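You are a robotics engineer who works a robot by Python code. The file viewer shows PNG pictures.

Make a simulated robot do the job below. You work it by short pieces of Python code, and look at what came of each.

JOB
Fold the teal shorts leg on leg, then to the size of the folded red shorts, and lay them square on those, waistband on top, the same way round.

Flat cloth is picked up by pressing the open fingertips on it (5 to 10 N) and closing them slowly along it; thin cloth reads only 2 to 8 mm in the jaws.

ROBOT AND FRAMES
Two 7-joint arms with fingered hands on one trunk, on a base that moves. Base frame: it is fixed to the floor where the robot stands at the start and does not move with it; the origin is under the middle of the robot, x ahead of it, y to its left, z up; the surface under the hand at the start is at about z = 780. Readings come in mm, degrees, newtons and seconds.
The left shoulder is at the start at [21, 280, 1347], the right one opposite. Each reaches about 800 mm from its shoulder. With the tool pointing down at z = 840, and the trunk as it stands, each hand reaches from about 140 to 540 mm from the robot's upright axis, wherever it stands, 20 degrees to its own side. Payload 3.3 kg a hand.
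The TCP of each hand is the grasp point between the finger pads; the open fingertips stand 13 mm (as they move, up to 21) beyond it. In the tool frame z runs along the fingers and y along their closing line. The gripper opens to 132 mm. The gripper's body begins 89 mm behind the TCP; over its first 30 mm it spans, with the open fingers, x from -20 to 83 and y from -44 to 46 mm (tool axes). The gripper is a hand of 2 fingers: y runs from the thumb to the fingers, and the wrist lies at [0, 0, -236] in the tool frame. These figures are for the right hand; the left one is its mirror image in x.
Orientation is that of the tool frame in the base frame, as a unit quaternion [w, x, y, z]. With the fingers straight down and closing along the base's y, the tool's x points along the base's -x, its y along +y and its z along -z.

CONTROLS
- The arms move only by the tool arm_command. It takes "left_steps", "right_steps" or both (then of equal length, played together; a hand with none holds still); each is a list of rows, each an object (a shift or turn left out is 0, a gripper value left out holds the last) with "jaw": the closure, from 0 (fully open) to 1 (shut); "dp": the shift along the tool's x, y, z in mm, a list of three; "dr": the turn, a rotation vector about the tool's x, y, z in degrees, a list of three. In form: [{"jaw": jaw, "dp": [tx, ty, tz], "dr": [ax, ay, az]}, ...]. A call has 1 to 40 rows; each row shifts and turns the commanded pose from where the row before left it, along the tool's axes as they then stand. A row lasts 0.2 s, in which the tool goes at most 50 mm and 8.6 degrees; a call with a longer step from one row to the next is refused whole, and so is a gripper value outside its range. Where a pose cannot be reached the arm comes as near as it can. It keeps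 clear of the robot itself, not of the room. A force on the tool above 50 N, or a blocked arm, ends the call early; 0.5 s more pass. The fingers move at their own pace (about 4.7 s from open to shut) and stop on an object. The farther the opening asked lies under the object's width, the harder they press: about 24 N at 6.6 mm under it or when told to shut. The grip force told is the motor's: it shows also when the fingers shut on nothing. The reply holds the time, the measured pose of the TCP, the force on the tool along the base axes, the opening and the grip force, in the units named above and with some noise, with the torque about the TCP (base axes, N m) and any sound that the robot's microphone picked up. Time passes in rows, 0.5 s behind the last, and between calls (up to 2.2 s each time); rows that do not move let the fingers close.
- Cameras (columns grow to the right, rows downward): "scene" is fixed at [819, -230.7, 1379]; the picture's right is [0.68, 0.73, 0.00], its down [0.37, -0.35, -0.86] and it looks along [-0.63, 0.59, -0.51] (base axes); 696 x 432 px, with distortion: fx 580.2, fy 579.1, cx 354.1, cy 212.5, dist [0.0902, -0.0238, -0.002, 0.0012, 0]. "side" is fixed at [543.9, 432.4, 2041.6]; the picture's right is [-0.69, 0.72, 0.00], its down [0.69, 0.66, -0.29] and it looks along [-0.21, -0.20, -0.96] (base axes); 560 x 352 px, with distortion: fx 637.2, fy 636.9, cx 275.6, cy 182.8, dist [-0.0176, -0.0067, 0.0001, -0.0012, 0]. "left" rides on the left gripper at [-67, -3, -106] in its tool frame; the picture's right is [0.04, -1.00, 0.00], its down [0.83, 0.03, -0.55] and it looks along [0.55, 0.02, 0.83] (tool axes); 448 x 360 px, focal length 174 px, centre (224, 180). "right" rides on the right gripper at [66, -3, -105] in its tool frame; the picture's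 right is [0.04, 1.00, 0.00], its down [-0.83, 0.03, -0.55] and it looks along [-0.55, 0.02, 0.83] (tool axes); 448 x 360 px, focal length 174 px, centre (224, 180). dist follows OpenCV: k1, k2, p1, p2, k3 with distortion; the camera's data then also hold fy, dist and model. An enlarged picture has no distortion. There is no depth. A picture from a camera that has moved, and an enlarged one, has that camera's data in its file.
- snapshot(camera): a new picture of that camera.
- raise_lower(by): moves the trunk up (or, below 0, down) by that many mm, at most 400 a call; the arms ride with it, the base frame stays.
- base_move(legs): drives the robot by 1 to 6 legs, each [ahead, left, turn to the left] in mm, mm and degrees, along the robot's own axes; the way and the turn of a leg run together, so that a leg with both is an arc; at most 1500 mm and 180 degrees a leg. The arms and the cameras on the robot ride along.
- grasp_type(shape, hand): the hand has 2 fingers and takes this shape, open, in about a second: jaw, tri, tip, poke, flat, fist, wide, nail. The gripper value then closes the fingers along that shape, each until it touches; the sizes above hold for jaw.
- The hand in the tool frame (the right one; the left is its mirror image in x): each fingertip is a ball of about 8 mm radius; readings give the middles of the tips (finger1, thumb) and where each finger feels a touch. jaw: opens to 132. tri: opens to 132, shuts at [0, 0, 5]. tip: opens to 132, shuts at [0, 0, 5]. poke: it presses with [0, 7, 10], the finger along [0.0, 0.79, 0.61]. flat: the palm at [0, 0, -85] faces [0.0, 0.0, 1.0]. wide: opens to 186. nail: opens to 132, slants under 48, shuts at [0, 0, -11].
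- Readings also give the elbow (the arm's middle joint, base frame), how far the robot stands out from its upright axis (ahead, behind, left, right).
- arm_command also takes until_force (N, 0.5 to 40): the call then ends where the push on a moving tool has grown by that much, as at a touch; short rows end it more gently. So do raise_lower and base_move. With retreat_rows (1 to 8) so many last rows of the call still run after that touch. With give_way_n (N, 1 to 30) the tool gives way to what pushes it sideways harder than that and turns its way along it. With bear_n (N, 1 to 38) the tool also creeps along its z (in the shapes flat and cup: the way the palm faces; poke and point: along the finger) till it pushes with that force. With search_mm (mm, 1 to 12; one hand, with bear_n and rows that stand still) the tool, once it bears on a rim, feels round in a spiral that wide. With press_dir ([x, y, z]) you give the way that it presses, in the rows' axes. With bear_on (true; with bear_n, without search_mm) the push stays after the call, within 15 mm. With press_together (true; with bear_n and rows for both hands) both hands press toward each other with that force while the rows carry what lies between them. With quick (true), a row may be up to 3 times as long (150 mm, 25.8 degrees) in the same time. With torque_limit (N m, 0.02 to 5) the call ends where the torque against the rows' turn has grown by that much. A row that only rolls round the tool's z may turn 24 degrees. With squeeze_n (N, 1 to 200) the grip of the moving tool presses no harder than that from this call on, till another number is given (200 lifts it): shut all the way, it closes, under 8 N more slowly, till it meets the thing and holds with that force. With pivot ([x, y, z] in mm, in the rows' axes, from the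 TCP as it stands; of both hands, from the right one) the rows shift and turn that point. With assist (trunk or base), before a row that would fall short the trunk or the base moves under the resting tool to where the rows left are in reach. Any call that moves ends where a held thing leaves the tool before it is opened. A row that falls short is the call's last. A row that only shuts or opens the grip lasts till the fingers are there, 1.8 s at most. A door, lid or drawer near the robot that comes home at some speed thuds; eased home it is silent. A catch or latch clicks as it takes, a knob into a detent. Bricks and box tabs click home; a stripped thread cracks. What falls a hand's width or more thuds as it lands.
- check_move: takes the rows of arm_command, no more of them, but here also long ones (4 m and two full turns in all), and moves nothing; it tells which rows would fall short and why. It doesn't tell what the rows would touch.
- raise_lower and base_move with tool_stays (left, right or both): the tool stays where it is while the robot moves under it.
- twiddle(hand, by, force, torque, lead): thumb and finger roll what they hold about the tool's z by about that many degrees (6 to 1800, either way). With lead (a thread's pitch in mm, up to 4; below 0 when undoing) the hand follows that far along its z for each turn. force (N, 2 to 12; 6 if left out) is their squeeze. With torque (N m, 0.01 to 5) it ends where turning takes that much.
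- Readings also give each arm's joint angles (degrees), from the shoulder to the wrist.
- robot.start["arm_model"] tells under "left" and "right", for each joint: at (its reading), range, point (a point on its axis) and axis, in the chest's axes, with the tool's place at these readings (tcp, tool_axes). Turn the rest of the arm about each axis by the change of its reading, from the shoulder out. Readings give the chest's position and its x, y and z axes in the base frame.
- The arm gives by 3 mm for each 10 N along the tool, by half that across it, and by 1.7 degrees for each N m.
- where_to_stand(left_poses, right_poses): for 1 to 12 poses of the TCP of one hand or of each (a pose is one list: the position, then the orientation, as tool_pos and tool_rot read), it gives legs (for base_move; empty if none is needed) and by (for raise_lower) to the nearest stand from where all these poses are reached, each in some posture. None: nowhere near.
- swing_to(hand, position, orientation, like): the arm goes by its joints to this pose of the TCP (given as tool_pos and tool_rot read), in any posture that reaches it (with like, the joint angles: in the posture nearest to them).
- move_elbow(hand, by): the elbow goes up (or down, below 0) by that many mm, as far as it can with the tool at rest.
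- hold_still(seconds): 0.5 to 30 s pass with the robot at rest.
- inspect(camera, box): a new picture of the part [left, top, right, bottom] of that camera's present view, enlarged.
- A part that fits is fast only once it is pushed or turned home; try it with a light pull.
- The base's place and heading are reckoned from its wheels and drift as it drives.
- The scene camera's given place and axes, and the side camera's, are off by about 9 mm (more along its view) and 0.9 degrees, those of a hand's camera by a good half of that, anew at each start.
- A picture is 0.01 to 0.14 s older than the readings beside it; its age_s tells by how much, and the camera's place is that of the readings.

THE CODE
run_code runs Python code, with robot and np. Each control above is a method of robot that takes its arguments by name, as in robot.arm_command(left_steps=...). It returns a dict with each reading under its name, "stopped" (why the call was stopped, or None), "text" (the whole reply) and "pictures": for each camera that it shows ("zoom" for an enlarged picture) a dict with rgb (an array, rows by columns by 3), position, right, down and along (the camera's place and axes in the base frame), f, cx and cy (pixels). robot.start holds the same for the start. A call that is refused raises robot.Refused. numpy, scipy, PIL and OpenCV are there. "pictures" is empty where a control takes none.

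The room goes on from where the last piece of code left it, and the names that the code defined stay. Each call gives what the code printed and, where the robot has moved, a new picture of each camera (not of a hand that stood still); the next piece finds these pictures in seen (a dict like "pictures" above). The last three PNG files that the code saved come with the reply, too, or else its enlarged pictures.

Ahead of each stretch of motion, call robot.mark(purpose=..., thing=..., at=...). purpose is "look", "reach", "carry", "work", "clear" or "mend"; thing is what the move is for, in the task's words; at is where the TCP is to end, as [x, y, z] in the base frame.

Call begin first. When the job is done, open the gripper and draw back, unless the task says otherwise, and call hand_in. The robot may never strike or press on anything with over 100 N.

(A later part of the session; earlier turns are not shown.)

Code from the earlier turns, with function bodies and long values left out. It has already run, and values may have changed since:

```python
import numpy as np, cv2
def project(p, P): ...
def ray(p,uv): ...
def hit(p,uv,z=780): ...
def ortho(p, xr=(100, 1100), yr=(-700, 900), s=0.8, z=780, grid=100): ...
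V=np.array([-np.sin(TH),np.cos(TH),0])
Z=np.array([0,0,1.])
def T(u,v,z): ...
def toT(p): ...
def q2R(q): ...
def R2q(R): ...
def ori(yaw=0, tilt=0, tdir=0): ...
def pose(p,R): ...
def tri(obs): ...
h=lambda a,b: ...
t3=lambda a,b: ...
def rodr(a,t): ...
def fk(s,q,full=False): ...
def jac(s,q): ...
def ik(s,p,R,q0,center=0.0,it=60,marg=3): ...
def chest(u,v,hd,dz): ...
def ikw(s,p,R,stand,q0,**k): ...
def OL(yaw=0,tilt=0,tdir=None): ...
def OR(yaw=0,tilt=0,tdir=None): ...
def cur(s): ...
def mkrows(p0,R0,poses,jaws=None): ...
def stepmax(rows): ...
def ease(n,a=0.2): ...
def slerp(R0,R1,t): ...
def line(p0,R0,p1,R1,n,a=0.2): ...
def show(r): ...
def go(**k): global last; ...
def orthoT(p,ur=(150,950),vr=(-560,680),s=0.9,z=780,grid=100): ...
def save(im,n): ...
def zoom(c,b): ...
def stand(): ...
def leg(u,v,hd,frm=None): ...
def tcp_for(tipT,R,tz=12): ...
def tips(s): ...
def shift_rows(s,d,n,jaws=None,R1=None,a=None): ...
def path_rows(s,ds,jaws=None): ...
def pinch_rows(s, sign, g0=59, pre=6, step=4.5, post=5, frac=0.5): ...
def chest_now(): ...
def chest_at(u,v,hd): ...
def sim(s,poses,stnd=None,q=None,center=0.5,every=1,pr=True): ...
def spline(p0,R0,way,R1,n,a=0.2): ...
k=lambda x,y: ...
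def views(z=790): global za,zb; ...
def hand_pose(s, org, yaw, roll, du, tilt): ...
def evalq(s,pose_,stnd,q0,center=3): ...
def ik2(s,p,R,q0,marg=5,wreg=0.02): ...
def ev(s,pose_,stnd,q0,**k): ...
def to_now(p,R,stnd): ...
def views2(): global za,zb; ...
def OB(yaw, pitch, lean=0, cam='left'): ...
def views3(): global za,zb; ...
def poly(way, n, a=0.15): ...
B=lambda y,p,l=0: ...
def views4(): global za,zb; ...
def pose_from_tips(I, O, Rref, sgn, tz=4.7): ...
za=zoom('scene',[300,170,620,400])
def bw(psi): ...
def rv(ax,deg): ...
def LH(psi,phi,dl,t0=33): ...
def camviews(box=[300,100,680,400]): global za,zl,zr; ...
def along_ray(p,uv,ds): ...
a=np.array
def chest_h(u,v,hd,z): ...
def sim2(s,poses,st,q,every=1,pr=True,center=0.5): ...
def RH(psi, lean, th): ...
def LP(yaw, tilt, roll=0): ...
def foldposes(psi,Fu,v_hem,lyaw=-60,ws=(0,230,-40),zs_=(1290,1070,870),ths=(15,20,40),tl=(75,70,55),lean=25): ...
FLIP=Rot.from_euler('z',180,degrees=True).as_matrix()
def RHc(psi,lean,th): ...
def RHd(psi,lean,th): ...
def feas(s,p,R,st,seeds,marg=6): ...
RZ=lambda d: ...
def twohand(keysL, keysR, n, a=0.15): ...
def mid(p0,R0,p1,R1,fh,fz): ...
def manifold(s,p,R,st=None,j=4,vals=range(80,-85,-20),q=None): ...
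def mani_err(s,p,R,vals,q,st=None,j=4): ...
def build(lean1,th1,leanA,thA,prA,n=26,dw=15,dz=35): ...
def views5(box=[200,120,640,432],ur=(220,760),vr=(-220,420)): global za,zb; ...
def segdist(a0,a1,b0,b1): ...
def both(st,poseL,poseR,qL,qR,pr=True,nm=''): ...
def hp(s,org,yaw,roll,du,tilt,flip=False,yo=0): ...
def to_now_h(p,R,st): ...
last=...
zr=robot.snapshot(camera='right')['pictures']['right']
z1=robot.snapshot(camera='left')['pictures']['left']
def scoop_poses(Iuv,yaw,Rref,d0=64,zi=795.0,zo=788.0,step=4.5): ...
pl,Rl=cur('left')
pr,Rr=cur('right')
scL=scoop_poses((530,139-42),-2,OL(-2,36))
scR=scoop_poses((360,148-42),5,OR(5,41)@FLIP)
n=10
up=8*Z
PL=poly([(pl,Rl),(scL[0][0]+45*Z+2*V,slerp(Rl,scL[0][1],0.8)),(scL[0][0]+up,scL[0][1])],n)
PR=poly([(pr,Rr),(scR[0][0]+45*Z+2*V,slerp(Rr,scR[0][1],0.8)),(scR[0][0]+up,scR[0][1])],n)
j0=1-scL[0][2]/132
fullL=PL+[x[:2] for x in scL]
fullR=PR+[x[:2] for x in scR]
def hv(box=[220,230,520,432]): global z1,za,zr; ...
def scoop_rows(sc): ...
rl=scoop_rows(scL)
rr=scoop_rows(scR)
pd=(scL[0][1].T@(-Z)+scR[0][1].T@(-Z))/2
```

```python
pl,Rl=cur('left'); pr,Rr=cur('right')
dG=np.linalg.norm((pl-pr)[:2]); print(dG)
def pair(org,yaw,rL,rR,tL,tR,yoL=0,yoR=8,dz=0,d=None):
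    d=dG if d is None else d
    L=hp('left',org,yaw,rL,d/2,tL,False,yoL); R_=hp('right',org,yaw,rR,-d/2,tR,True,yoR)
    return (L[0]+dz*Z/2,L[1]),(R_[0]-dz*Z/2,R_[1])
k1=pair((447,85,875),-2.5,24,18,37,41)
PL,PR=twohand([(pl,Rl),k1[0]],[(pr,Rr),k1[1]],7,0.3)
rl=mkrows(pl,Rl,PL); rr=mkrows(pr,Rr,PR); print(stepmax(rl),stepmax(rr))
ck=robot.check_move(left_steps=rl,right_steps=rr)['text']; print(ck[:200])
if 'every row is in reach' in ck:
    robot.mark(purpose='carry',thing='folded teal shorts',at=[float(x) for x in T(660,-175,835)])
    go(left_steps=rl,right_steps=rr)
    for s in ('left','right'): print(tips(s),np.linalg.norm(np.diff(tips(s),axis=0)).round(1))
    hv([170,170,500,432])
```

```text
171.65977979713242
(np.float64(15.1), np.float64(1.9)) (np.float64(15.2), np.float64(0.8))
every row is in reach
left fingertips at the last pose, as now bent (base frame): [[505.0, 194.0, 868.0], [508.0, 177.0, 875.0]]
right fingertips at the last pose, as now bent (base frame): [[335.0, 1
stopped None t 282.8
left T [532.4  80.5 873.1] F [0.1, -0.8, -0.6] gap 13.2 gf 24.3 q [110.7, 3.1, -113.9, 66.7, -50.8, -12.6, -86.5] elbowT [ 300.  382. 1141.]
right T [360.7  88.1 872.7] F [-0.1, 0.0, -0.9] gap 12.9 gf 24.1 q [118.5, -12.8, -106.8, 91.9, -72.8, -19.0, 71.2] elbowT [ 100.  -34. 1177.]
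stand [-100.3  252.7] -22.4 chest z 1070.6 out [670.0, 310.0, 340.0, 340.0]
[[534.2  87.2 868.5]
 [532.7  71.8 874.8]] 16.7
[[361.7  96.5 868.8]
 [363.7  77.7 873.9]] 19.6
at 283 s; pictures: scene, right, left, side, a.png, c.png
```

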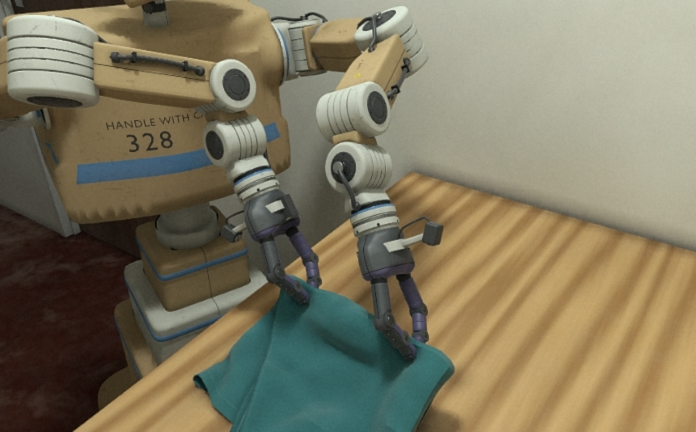

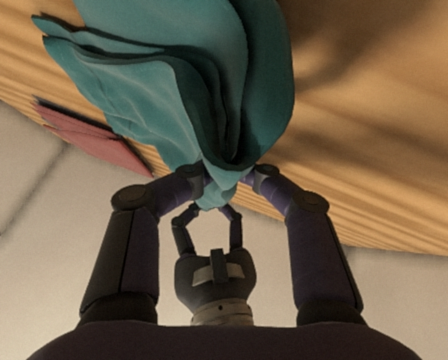

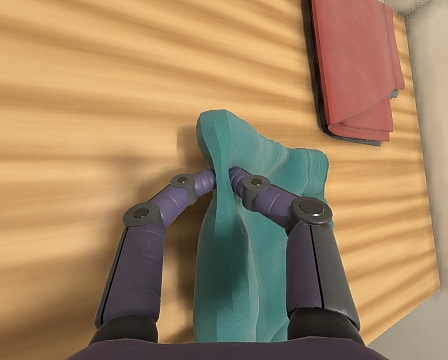

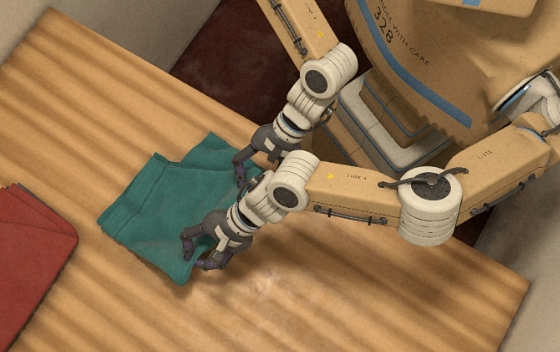

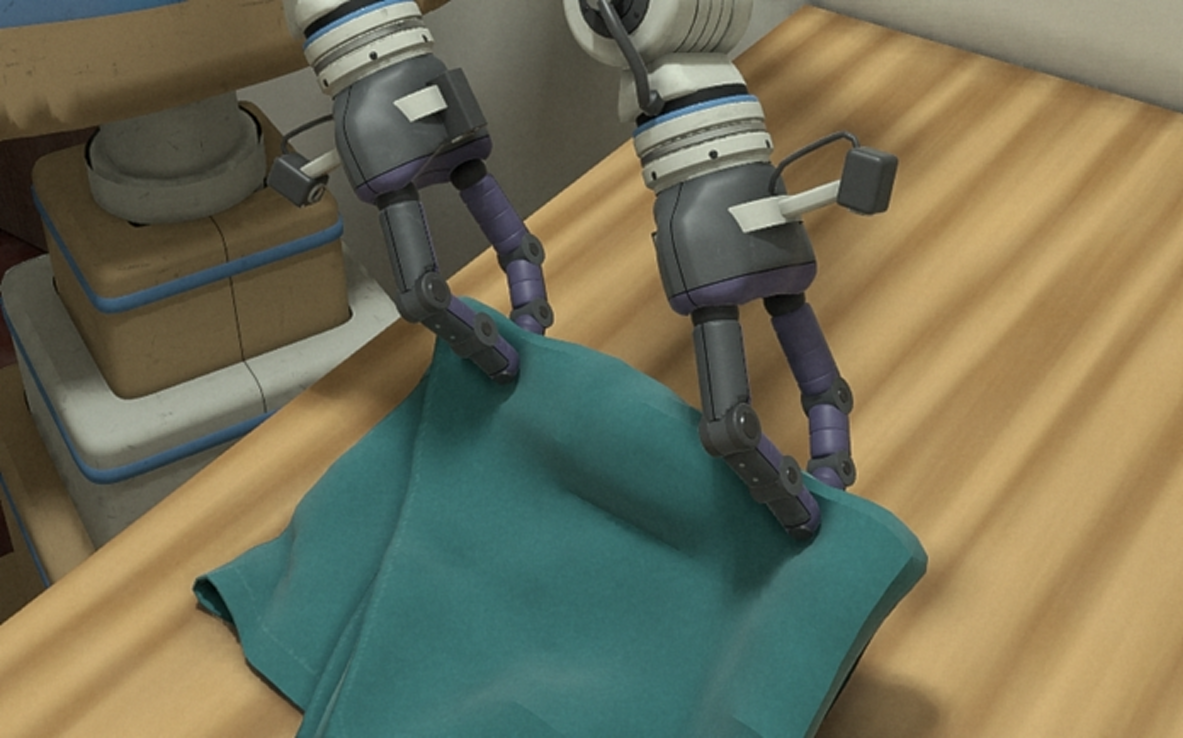

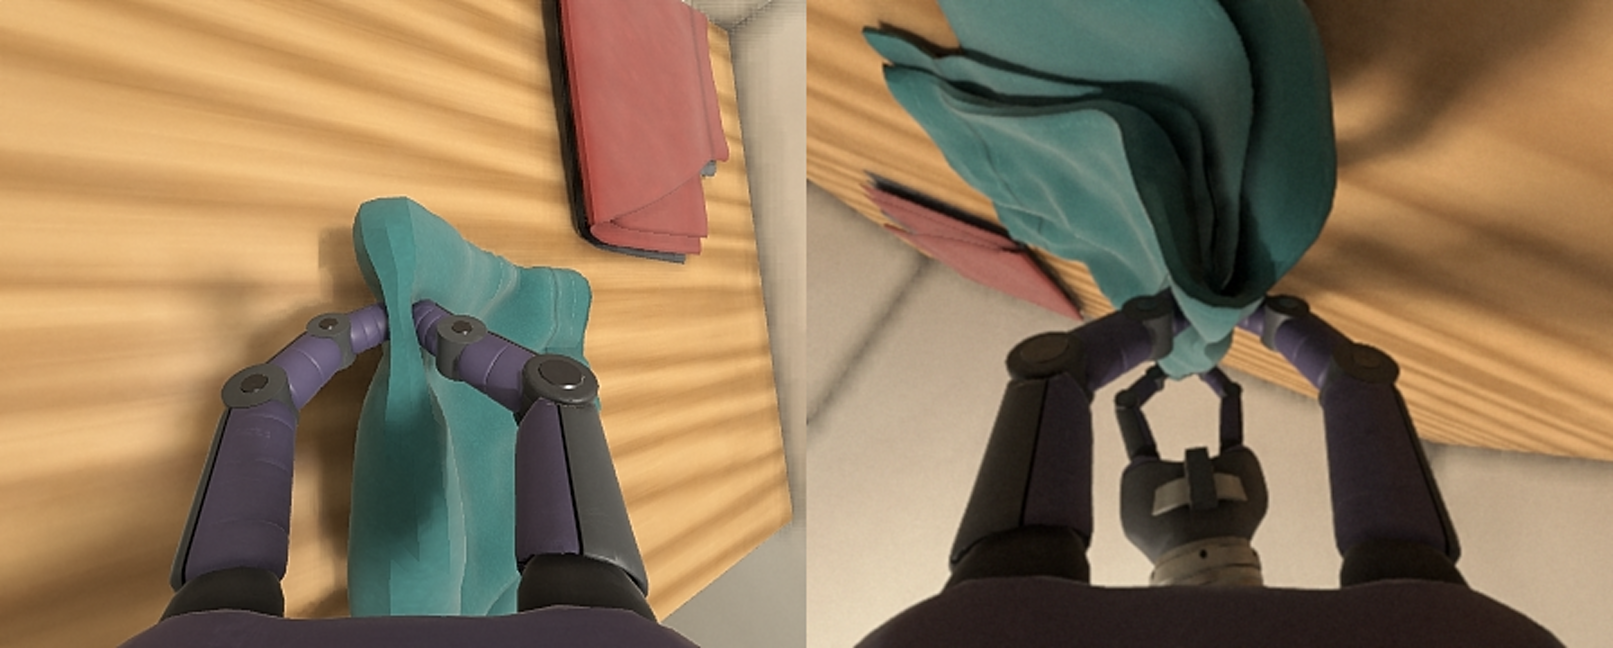

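```python
zr2=zoom('right',[150,80,320,220]); save(cv2.resize(zr2['rgb'],None,fx=2.2,fy=2.2,interpolation=cv2.INTER_CUBIC),'a')
pl,Rl=cur('left'); pr,Rr=cur('right')
S3=(115,-60,-24)
def pnow(k_,S): return tuple(to_now(*x,S) for x in k_)
kc=pnow(pair((742,-350,1085),3,65,32,43,42),S3); print(toT(kc[0][0]).round(),toT(kc[1][0]).round())
km=pnow(pair((742,-270,950),3,65,22,43,42),S3); ke=pnow(pair((742,-170,835),3,62,12,43,42,0,10),S3)
kmid=pair((485,30,985),-1,45,25,40,41.5)
PL,PR=twohand([(pl,Rl),kmid[0],kc[0]],[(pr,Rr),kmid[1],kc[1]],16)
PL2,PR2=twohand([kc[0],km[0],ke[0]],[kc[1],km[1],ke[1]],16)
rl=mkrows(pl,Rl,PL); rr=mkrows(pr,Rr,PR); print(stepmax(rl),stepmax(rr))
sim('left',PL+PL2,every=8); sim('right',PR+PR2,every=8)
print(robot.check_move(left_steps=mkrows(pl,Rl,PL+PL2),right_steps=mkrows(pr,Rr,PR+PR2))['text'][:500])
```

```text
[ 620.  -13. 1085.] [ 449.  -26. 1085.]
(np.float64(17.7), np.float64(3.1)) (np.float64(18.3), np.float64(1.3))
  left 0 [534.  78. 879.] [ 110.    3. -113.   65.  -50.  -13.  -88.] err 0 0 elb [ 301.  380. 1138.] wr [ 395.  165. 1049.]
  left 8 [576.  24. 996.] [110.   4. -99.  53. -42. -14. -91.] err 0 0 elb [ 300.  380. 1144.] wr [ 423.  157. 1119.]
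  left 16 [ 620.   -9. 1078.] [108.  -7. -93.  27. -31. -11. -93.] err 0 0 elb [ 275.  333. 1136.] wr [ 447.  134. 1151.]
  left 24 [617.  79. 935.] [ 93.  21. -97.  69. -14. -29. -96.] err 0 0 elb [ 332.  460. 1060.] wr [ 444.  222. 1009.]
  left 31 [615. 167. 835.] [  82.   34. -101.   79.    1.  -28. -107.] err 0 0 elb [ 325.  532. 1010.] wr [442. 306. 916.]
  right 0 [362.  85. 878.] [ 119.  -13. -107.   90.  -72.  -18.   69.] err 0 0 elb [ 100.  -35. 1176.] wr [ 210.  127. 1054.]
  right 8 [404.  25. 996.] [ 130.   -8. -105.   76.  -73.   -5.   45.] err 0 0 elb [  72.  -49. 1230.] wr [ 249.   84. 1165.]
  right 16 [ 449.  -23. 1078.] [ 134.  -10. -109.   51.  -70.    5.   17.] err 0 0 elb [  65.  -35. 1241.] wr [ 287.   37. 1239.]
  right 24 [446.  65. 935.] [ 117.  -12. -103.   64.  -66.  -12.   34.] err 0 0 elb [ 102.  -42. 1171.] wr [ 287.   93. 1107.]
  right 31 [444. 153. 835.] [ 101.  -20. -101.   57.  -58.  -21.   34.] err 0 0 elb [ 119.   -7. 1095.] wr [ 288.  151. 1012.]
right hand would fall short: row 31 (row 31: the arm would meet the robot's body; short by 8.0 mm and 1.0 degrees; another posture of the arm reaches the last pose; with assist the robot looks for a place from which the rows are in reach)
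left fingertips at the last pose, as now bent (base frame): [[569.0, 291.0, 828.0], [572.0, 283.0, 843.0]]
right fingertips at the last pose, as now bent (base frame): [[402.0, 247.0, 831.0], [410.0, 231.0, 835.0]]
at 283 s; pictures: scene, side, a.png
```

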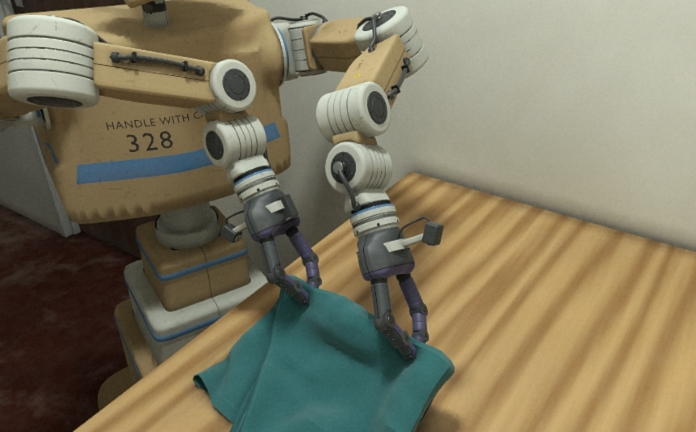

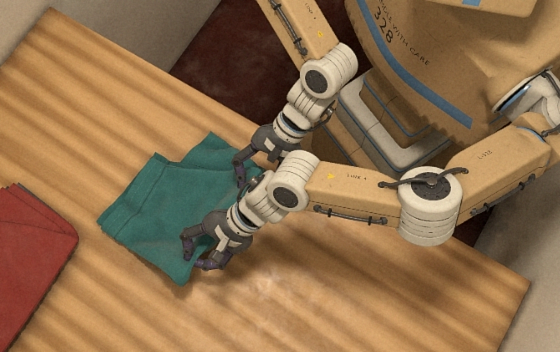

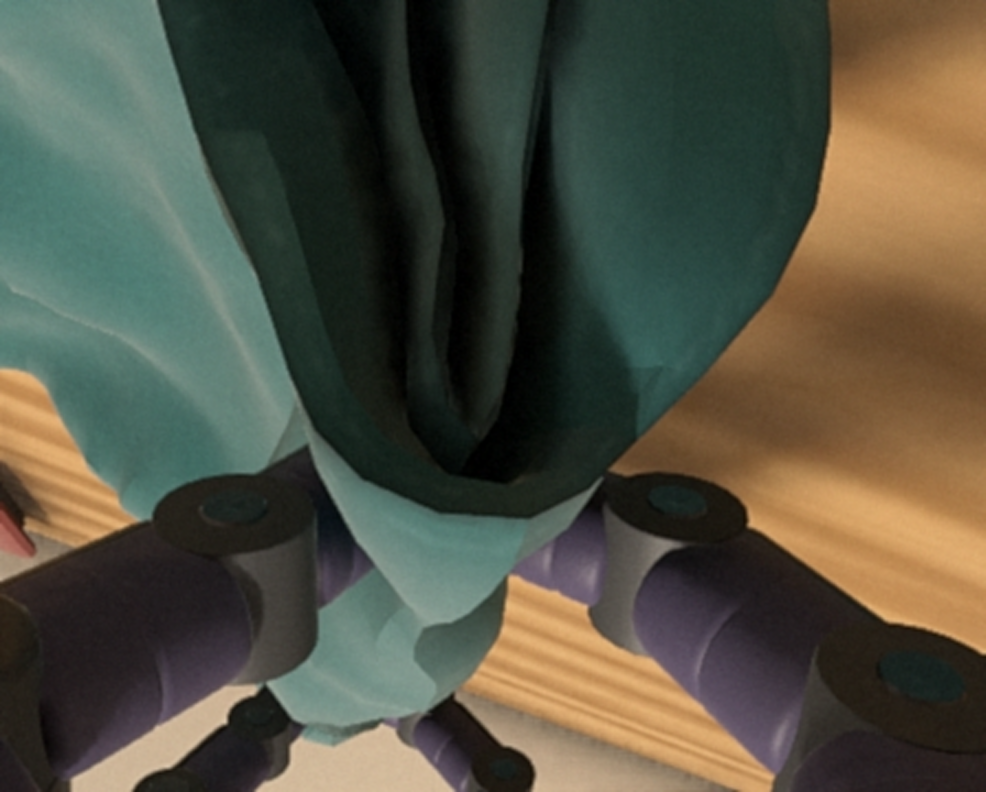

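```python
go(left_steps=rl,right_steps=rr)
for s in ('left','right'): print(tips(s),np.linalg.norm(np.diff(tips(s),axis=0)).round(1))
hv([130,80,560,432])
zb=zoom('side',[60,100,330,320]); save(cv2.resize(zb['rgb'],None,fx=2,fy=2,interpolation=cv2.INTER_CUBIC),'b')
```

```text
stopped None t 287.1
left T [ 622.   -14.4 1085.7] F [0.0, -0.3, -1.3] gap 12.3 gf 23.7 q [111.0, -11.0, -103.7, 21.8, -30.6, -4.3, -83.9] elbowT [ 260.  319. 1144.]
right T [ 449.2  -26.9 1085.6] F [0.2, 0.0, -1.6] gap 12.9 gf 23.6 q [137.4, -9.7, -114.3, 54.9, -66.9, 10.0, 21.0] elbowT [  55.  -33. 1255.]
stand [-100.3  252.7] -22.4 chest z 1070.6 out [790.0, 310.0, 340.0, 340.0]
[[ 623.4  -12.  1077.8]
 [ 623.4  -19.7 1092.7]] 16.8
[[ 449.   -20.1 1079.3]
 [ 453.4  -36.2 1089.2]] 19.4
at 288 s; pictures: scene, right, left, side, a.png, c.png, b.png
```

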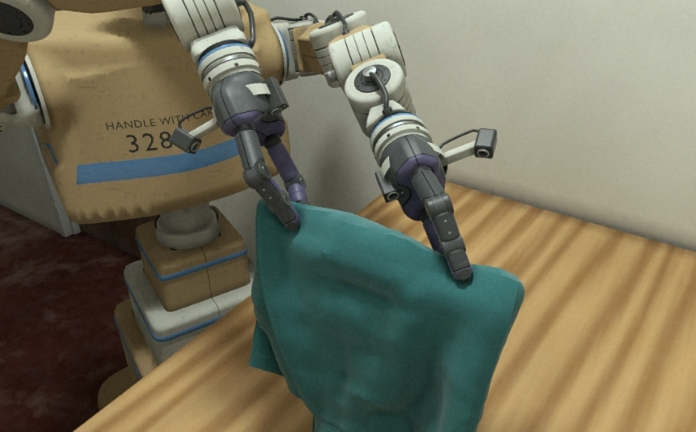

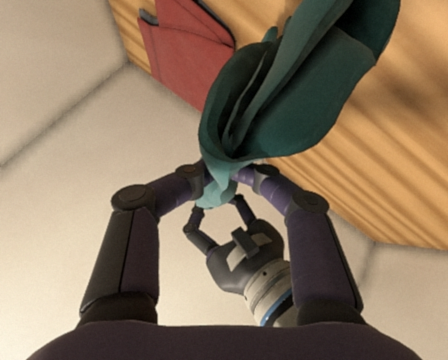

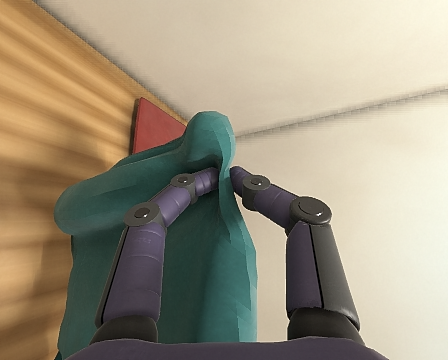

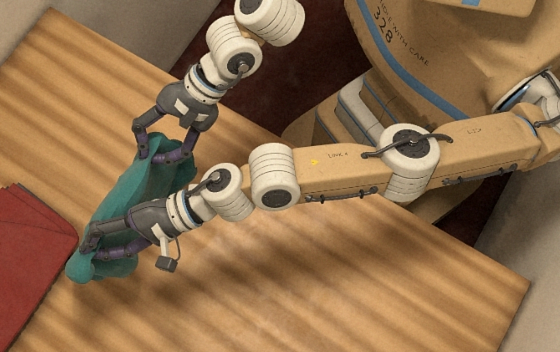

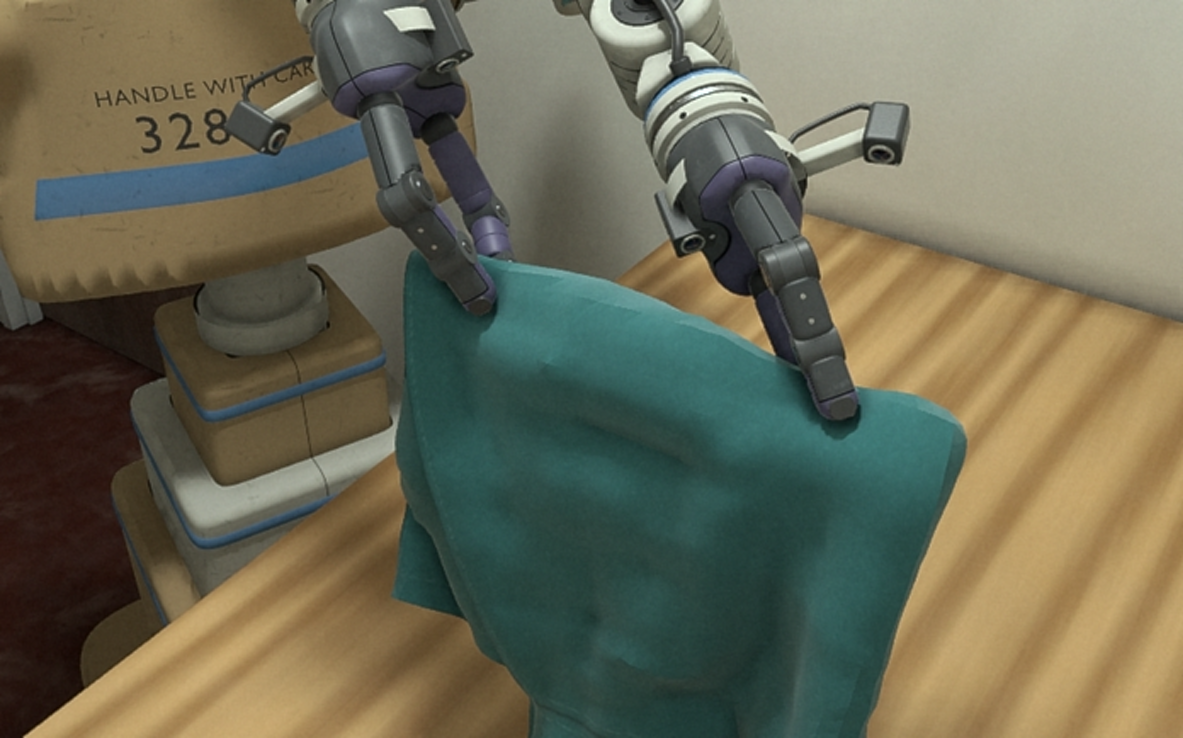

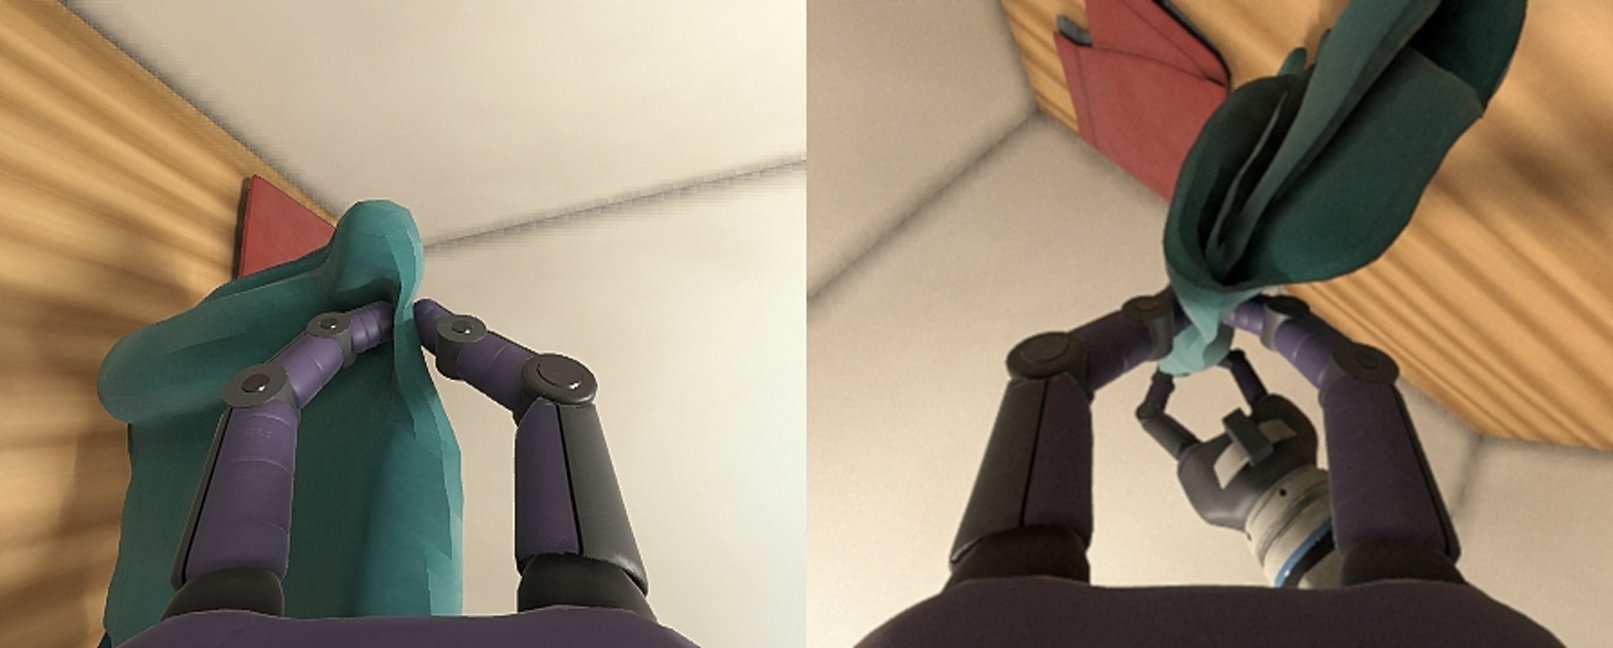

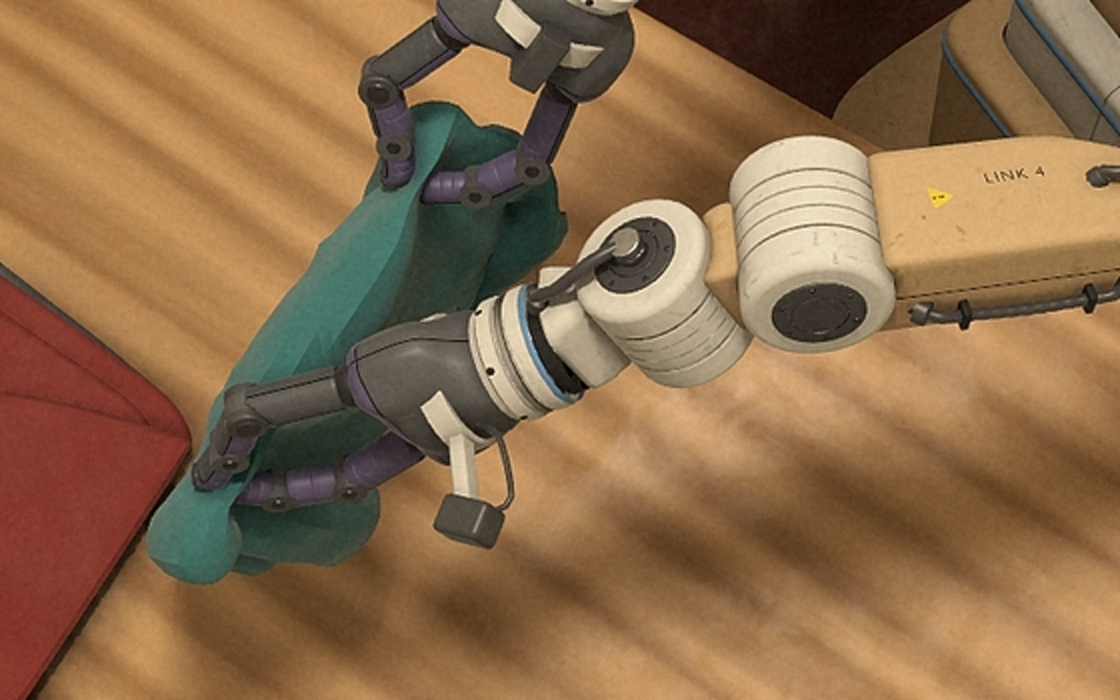

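```python
z1b=zoom('left',[20,90,280,360]); save(cv2.resize(z1b['rgb'],None,fx=2.3,fy=2.3,interpolation=cv2.INTER_CUBIC),'a')
zr2=zoom('right',[190,0,420,190]); save(cv2.resize(zr2['rgb'],None,fx=2.3,fy=2.3,interpolation=cv2.INTER_CUBIC),'b')
zd=zoom('side',[55,200,175,300]); save(cv2.resize(zd['rgb'],None,fx=2,fy=2,interpolation=cv2.INTER_CUBIC),'c')
X,e=tri([(zb,a([372,530])/2),(z1,a([100,385])/1.8)]); print('far bulge',toT(X).round(),e)
X,e=tri([(zb,a([562,215])/2),(zr,a([1483-806,115])/1.8)]); print('near flare?',toT(X).round(),e)
```

```text
far bulge [598.  -7. 864.] [0.7 0.7]
near flare? [401.  10. 977.] [0.1 0.1]
at 288 s; pictures: a.png, b.png, c.png
```

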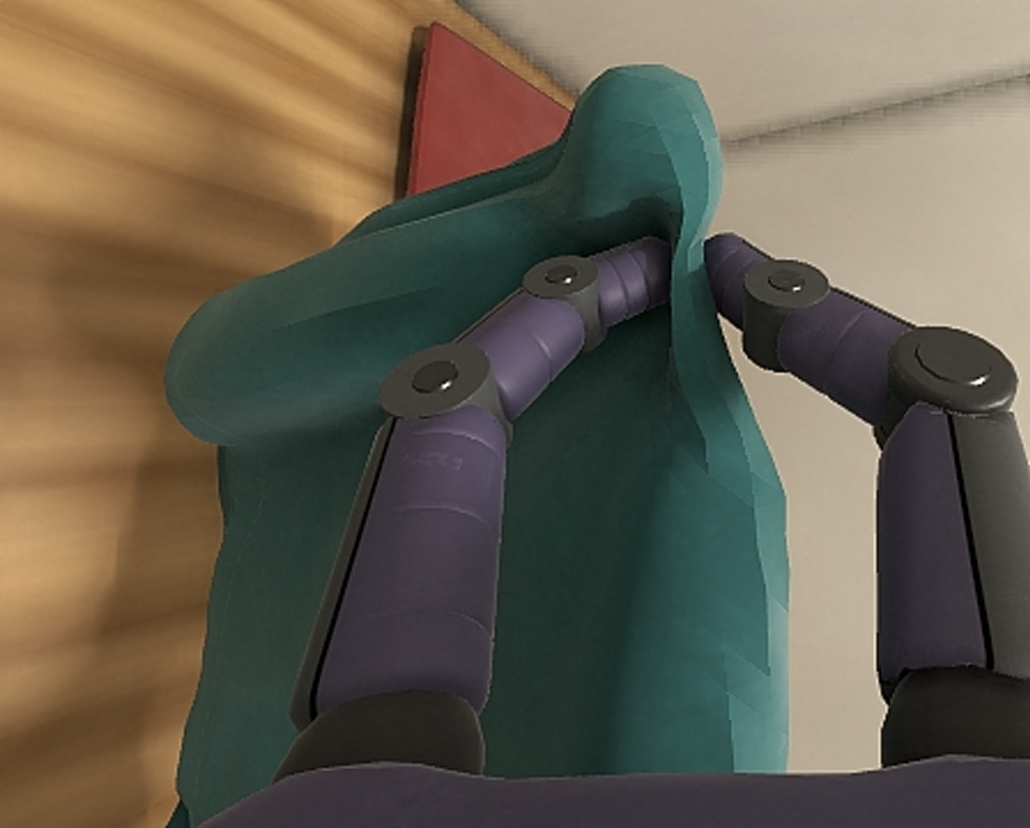

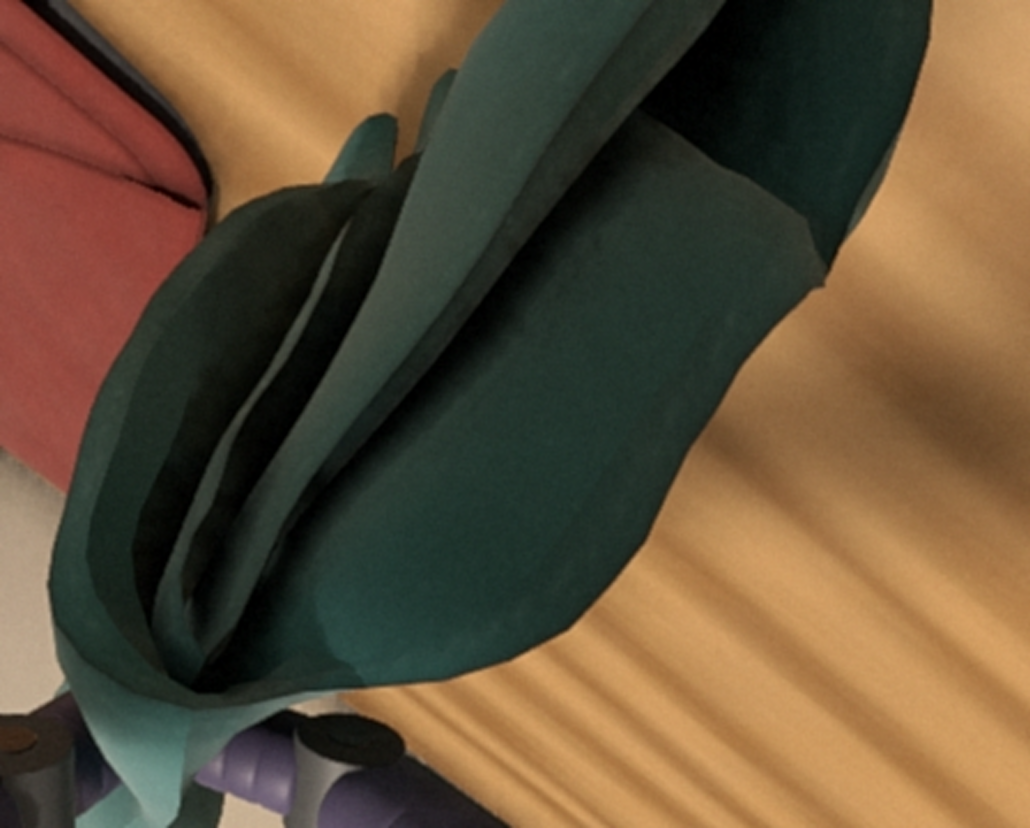

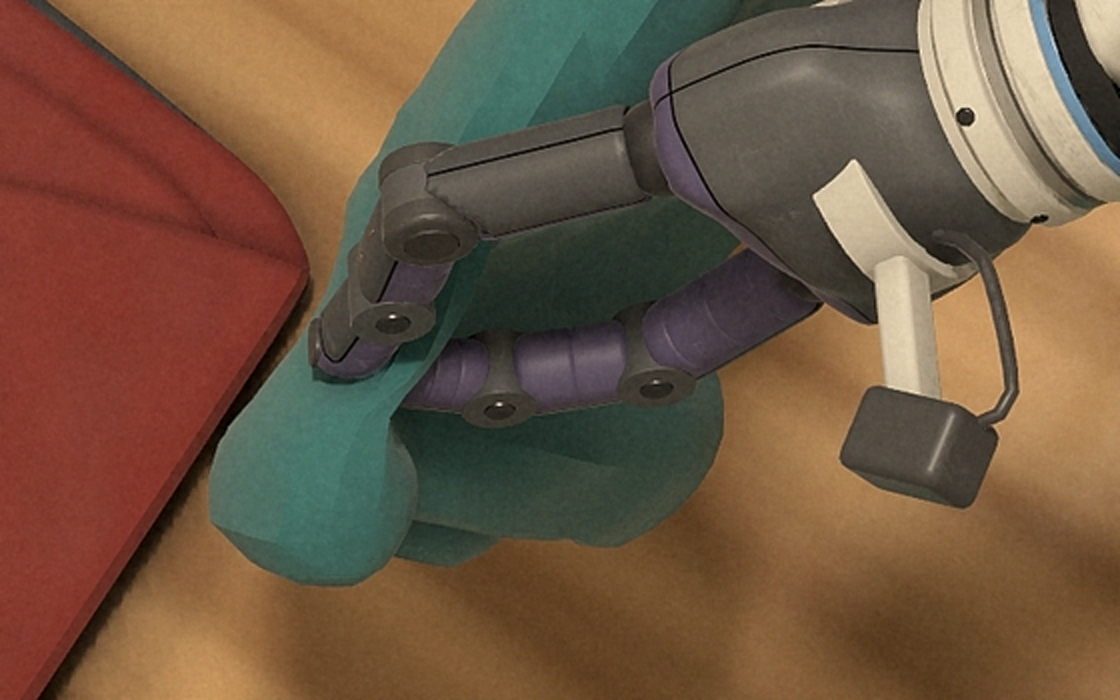

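```python
zd=zoom('side',[130,115,220,200]); save(cv2.resize(zd['rgb'],None,fx=2,fy=2,interpolation=cv2.INTER_CUBIC),'a')
zs=zoom('scene',[220,190,370,432]); save(cv2.resize(zs['rgb'],None,fx=1.9,fy=1.9,interpolation=cv2.INTER_CUBIC),'b')
zr3=robot.snapshot(camera='right')['pictures']['right']
im=zr3['rgb'][0:200,190:448].astype(float); im=255*(im/255)**0.55
save(cv2.resize(im.astype(np.uint8),None,fx=4,fy=4,interpolation=cv2.INTER_CUBIC),'c')
for X in along_ray(zr2,a([822,285])/2.3,[120,150,180,210,240]): print(toT(X).round(),(project(zd,X)*2).round(),(project(zs,X)*1.9).round())
for X in along_ray(zr2,a([930,20])/2.3,[120,150,180,210,240]): print(toT(X).round(),(project(zd,X)*2).round(),(project(zs,X)*1.9).round())
```

```text
[ 381.   -3. 1020.] [708. 260.] [609. 195.]
[394.   5. 994.] [720. 369.] [659. 262.]
[407.  13. 968.] [732. 474.] [707. 327.]
[419.  21. 942.] [744. 574.] [754. 389.]
[432.  29. 916.] [755. 672.] [798. 449.]
[ 367.  -14. 1012.] [709. 192.] [554. 217.]
[376.  -9. 984.] [721. 284.] [591. 289.]
[385.  -3. 955.] [733. 372.] [627. 358.]
[394.   2. 927.] [745. 456.] [662. 425.]
[403.   7. 899.] [756. 537.] [695. 488.]
at 288 s; pictures: a.png, b.png, c.png
```

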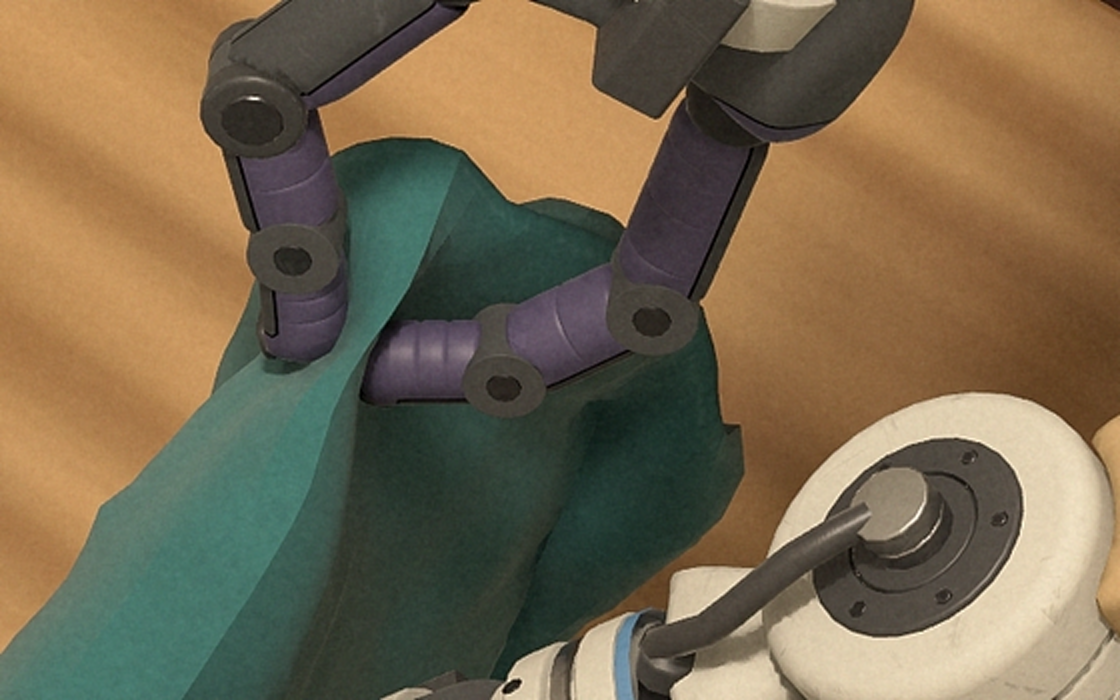

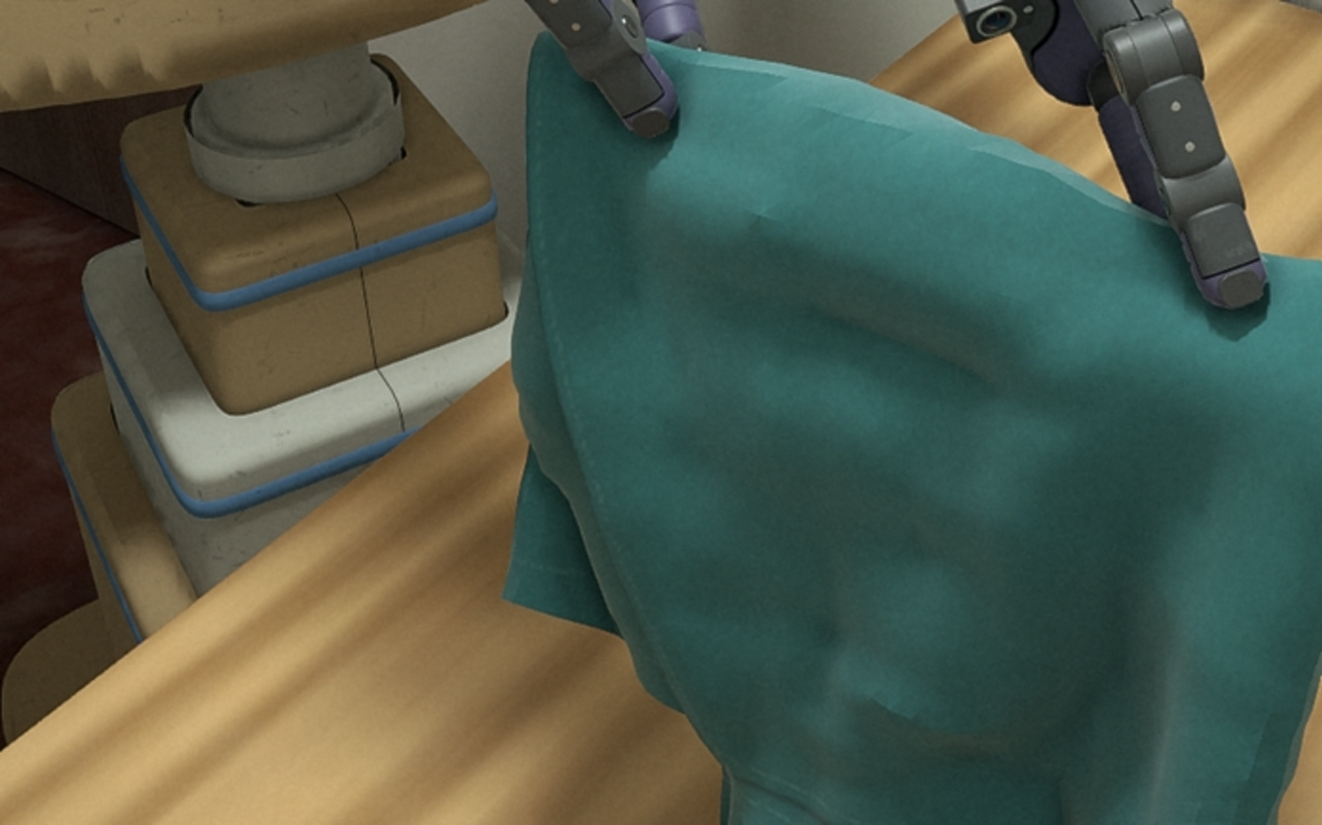

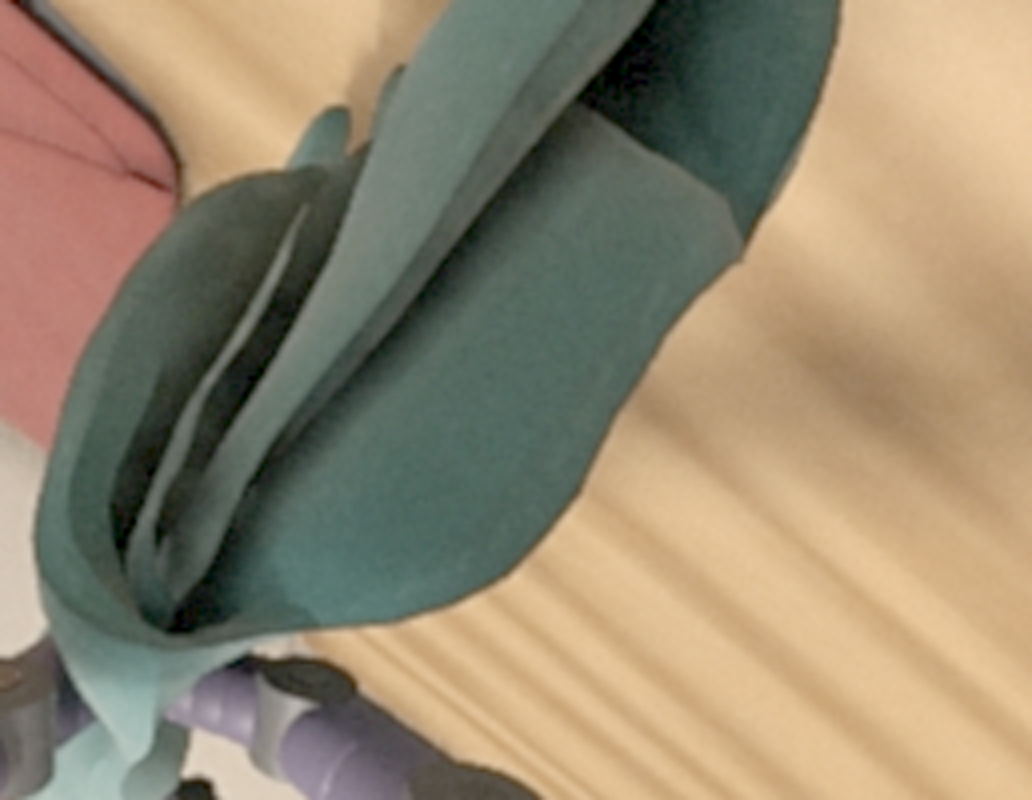

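```python
def on_v(p,uv,vs):
    r=ray(p,uv); o=a(p['position']); return [toT(o+r*((vv-o@V)/(r@V))).round() for vv in vs]
pl,Rl=cur('left'); pr,Rr=cur('right')
print('scene px of tips',[(project(zs,T(*t))*1.9).round() for t in tips('right')],[(project(zs,T(*t))*1.9).round() for t in tips('left')])
print('inner leg near hem corner',on_v(zs,a([505,598])/1.9,(-50,-30,-10)))
print('band seam near end',on_v(zs,a([728,770])/1.9,(-70,-50,-30)))
for uv in [(385,115),(450,70)]:
    print('band corner',[toT(hit(zr2,a(uv)/2.3,z)).round() for z in (820,840,860)])
for uv in [(220,450),(222,520),(180,790),(168,370),(340,240),(380,210)]:
    print('left cam',uv,[toT(hit(z1b,a(uv)/2.3,z)).round() for z in (840,865,890)])
```

```text
scene px of tips [array([734., 127.]), array([709., 126.])] [array([1316.,  336.]), array([1310.,  303.])]
inner leg near hem corner [array([362., -50., 869.]), array([339., -30., 840.]), array([316., -10., 810.])]
band seam near end [array([478., -70., 880.]), array([461., -50., 849.]), array([443., -30., 818.])]
band corner [array([520., -89., 820.]), array([508., -85., 840.]), array([495., -82., 860.])]
band corner [array([498., -76., 820.]), array([487., -74., 840.]), array([476., -71., 860.])]
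left cam (220, 450) [array([570., -37., 840.]), array([571., -27., 865.]), array([573., -16., 890.])]
left cam (222, 520) [array([540., -44., 840.]), array([544., -32., 865.]), array([548., -21., 890.])]
left cam (180, 790) [array([438., -48., 840.]), array([450., -36., 865.]), array([463., -24., 890.])]
left cam (168, 370) [array([604., -13., 840.]), array([602.,  -4., 865.]), array([601.,   4., 890.])]
left cam (340, 240) [array([679., -73., 840.]), array([671., -59., 865.]), array([664., -45., 890.])]
left cam (380, 210) [array([703., -93., 840.]), array([694., -77., 865.]), array([684., -62., 890.])]
at 288 s; pictures: none, as the robot has not moved
```

```python
for z in (640,670,700,730):
    pts=[toT(hit(zs,a(uv)/1.9,z))[:2].round() for uv in [(123,135),(205,285),(492,185),(388,55)]]
    print(z,pts,np.mean(pts,axis=0))
for z in (700,740,780):
    l=hit(zs,a([187,120])/1.9,z); r_=hit(zs,a([403,95])/1.9,z); print('collar',z,toT((l+r_)/2).round(),round(np.linalg.norm(l-r_)))
for z in (820,850,880):
    print('chest bottom',z,[toT(hit(zs,a(uv)/1.9,z)).round() for uv in [(20,108),(250,75),(480,5)]])
print(stand())
print('table edge',[toT(hit(zs,a(uv)/1.9,780)).round() for uv in [(0,750),(500,365)]])
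zs2=zoom('scene',[60,150,300,400]); save(cv2.resize(zs2['rgb'],None,fx=1.9,fy=1.9,interpolation=cv2.INTER_CUBIC),'a')
```

```text
640 [array([-340.,  269.]), array([-153.,  188.]), array([-87., 372.]), array([-273.,  453.])] [-213.25  320.5 ]
670 [array([-296.,  242.]), array([-116.,  165.]), array([-53., 341.]), array([-231.,  419.])] [-174.    291.75]
700 [array([-251.,  216.]), array([-79., 141.]), array([-18., 310.]), array([-190.,  385.])] [-134.5  263. ]
730 [array([-207.,  189.]), array([-42., 118.]), array([ 16., 279.]), array([-148.,  350.])] [-95.25 234.  ]
collar 700 [-187.  302.  700.] 137
collar 740 [-132.  261.  740.] 129
collar 780 [-76. 221. 780.] 121
chest bottom 820 [array([-141.,   94.,  820.]), array([-68., 188., 820.]), array([-22., 320., 820.])]
chest bottom 850 [array([-93.,  68., 850.]), array([-24., 157., 850.]), array([ 20., 282., 850.])]
chest bottom 880 [array([-45.,  42., 880.]), array([ 20., 126., 880.]), array([ 61., 244., 880.])]
(np.float64(-100.32955044666984), np.float64(252.73612980175417), np.float64(-22.4))
table edge [array([ 193., -156.,  780.]), array([185., 118., 780.])]
at 288 s; pictures: a.png
```

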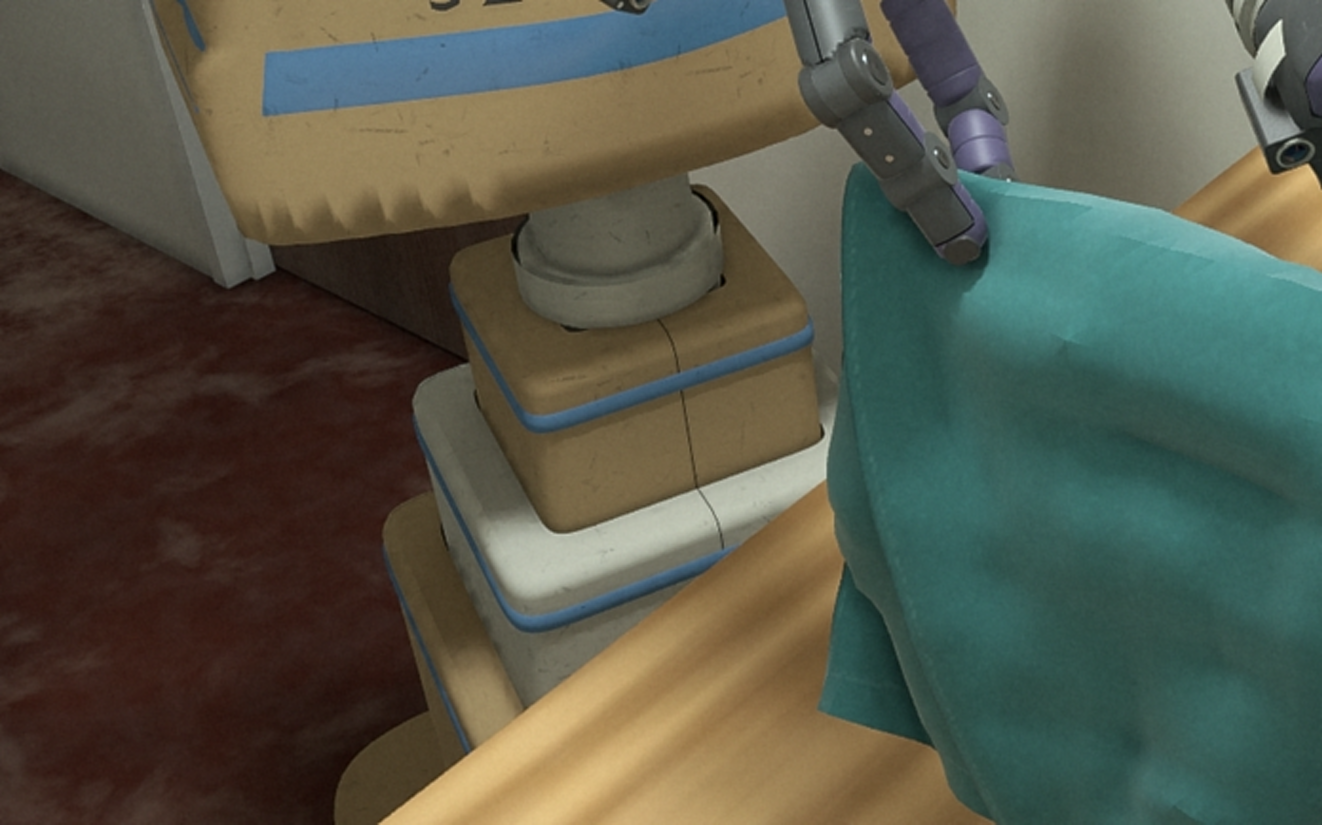

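```python
S4=(92,-98,-27.5)
for s in ('left','right'):
    p,R=cur(s); c0,A0=chest_now(); c1,A1=chest_at(*S4); print(s,toT(c1+A1@A0.T@(p-c0)).round(),toT(c1+A1@A0.T@(a(last[s+'_elbow'])-c0)).round())
robot.mark(purpose='carry',thing='folded teal shorts',at=[float(x) for x in T(655,-165,830)])
last=robot.base_move(legs=[leg(*S4)]); show(last); print([l for l in last['text'].split('\n') if 'sound' in l.lower() or 'bump' in l.lower()])
robot.hold_still(seconds=1.0)
for s in ('left','right'): print(tips(s),np.linalg.norm(np.diff(tips(s),axis=0)).round(1))
zr=robot.snapshot(camera='right')['pictures']['right']; z1=robot.snapshot(camera='left')['pictures']['left']; zb=robot.snapshot(camera='side')['pictures']['side']
save(cv2.resize(np.hstack([z1['rgb'],zr['rgb']]),None,fx=1.8,fy=1.8,interpolation=cv2.INTER_CUBIC),'c')
save(np.hstack([orthoT(z1,(540,940),(-540,-80),1.6,803,50),orthoT(zr,(540,940),(-540,-80),1.6,803,50)]),'a')
```

```text
left [ 788. -428. 1086.] [ 457.  -64. 1144.]
right [ 614. -425. 1086.] [ 221. -396. 1255.]
stopped None t 291.2
left T [ 786.8 -426.8 1085.4] F [-0.3, -0.7, -1.2] gap 11.7 gf 23.5 q [110.9, -11.2, -103.8, 21.3, -30.5, -4.1, -84.0] elbowT [ 454.  -64. 1144.]
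right T [ 612.7 -423.9 1085.5] F [0.5, -0.1, -1.4] gap 12.9 gf 24.2 q [137.5, -9.6, -114.2, 55.2, -67.0, 9.9, 21.1] elbowT [ 220. -395. 1255.]
stand [ 93.1 -98.3] -27.6 chest z 1070.5 out [790.0, 290.0, 340.0, 340.0]
[]
[[ 788.5 -424.5 1077.5]
 [ 787.8 -432.2 1092.4]] 16.8
[[ 613.1 -417.1 1079.2]
 [ 616.1 -433.5 1089.1]] 19.4
at 292 s; pictures: scene, right, left, side, c.png, a.png
```

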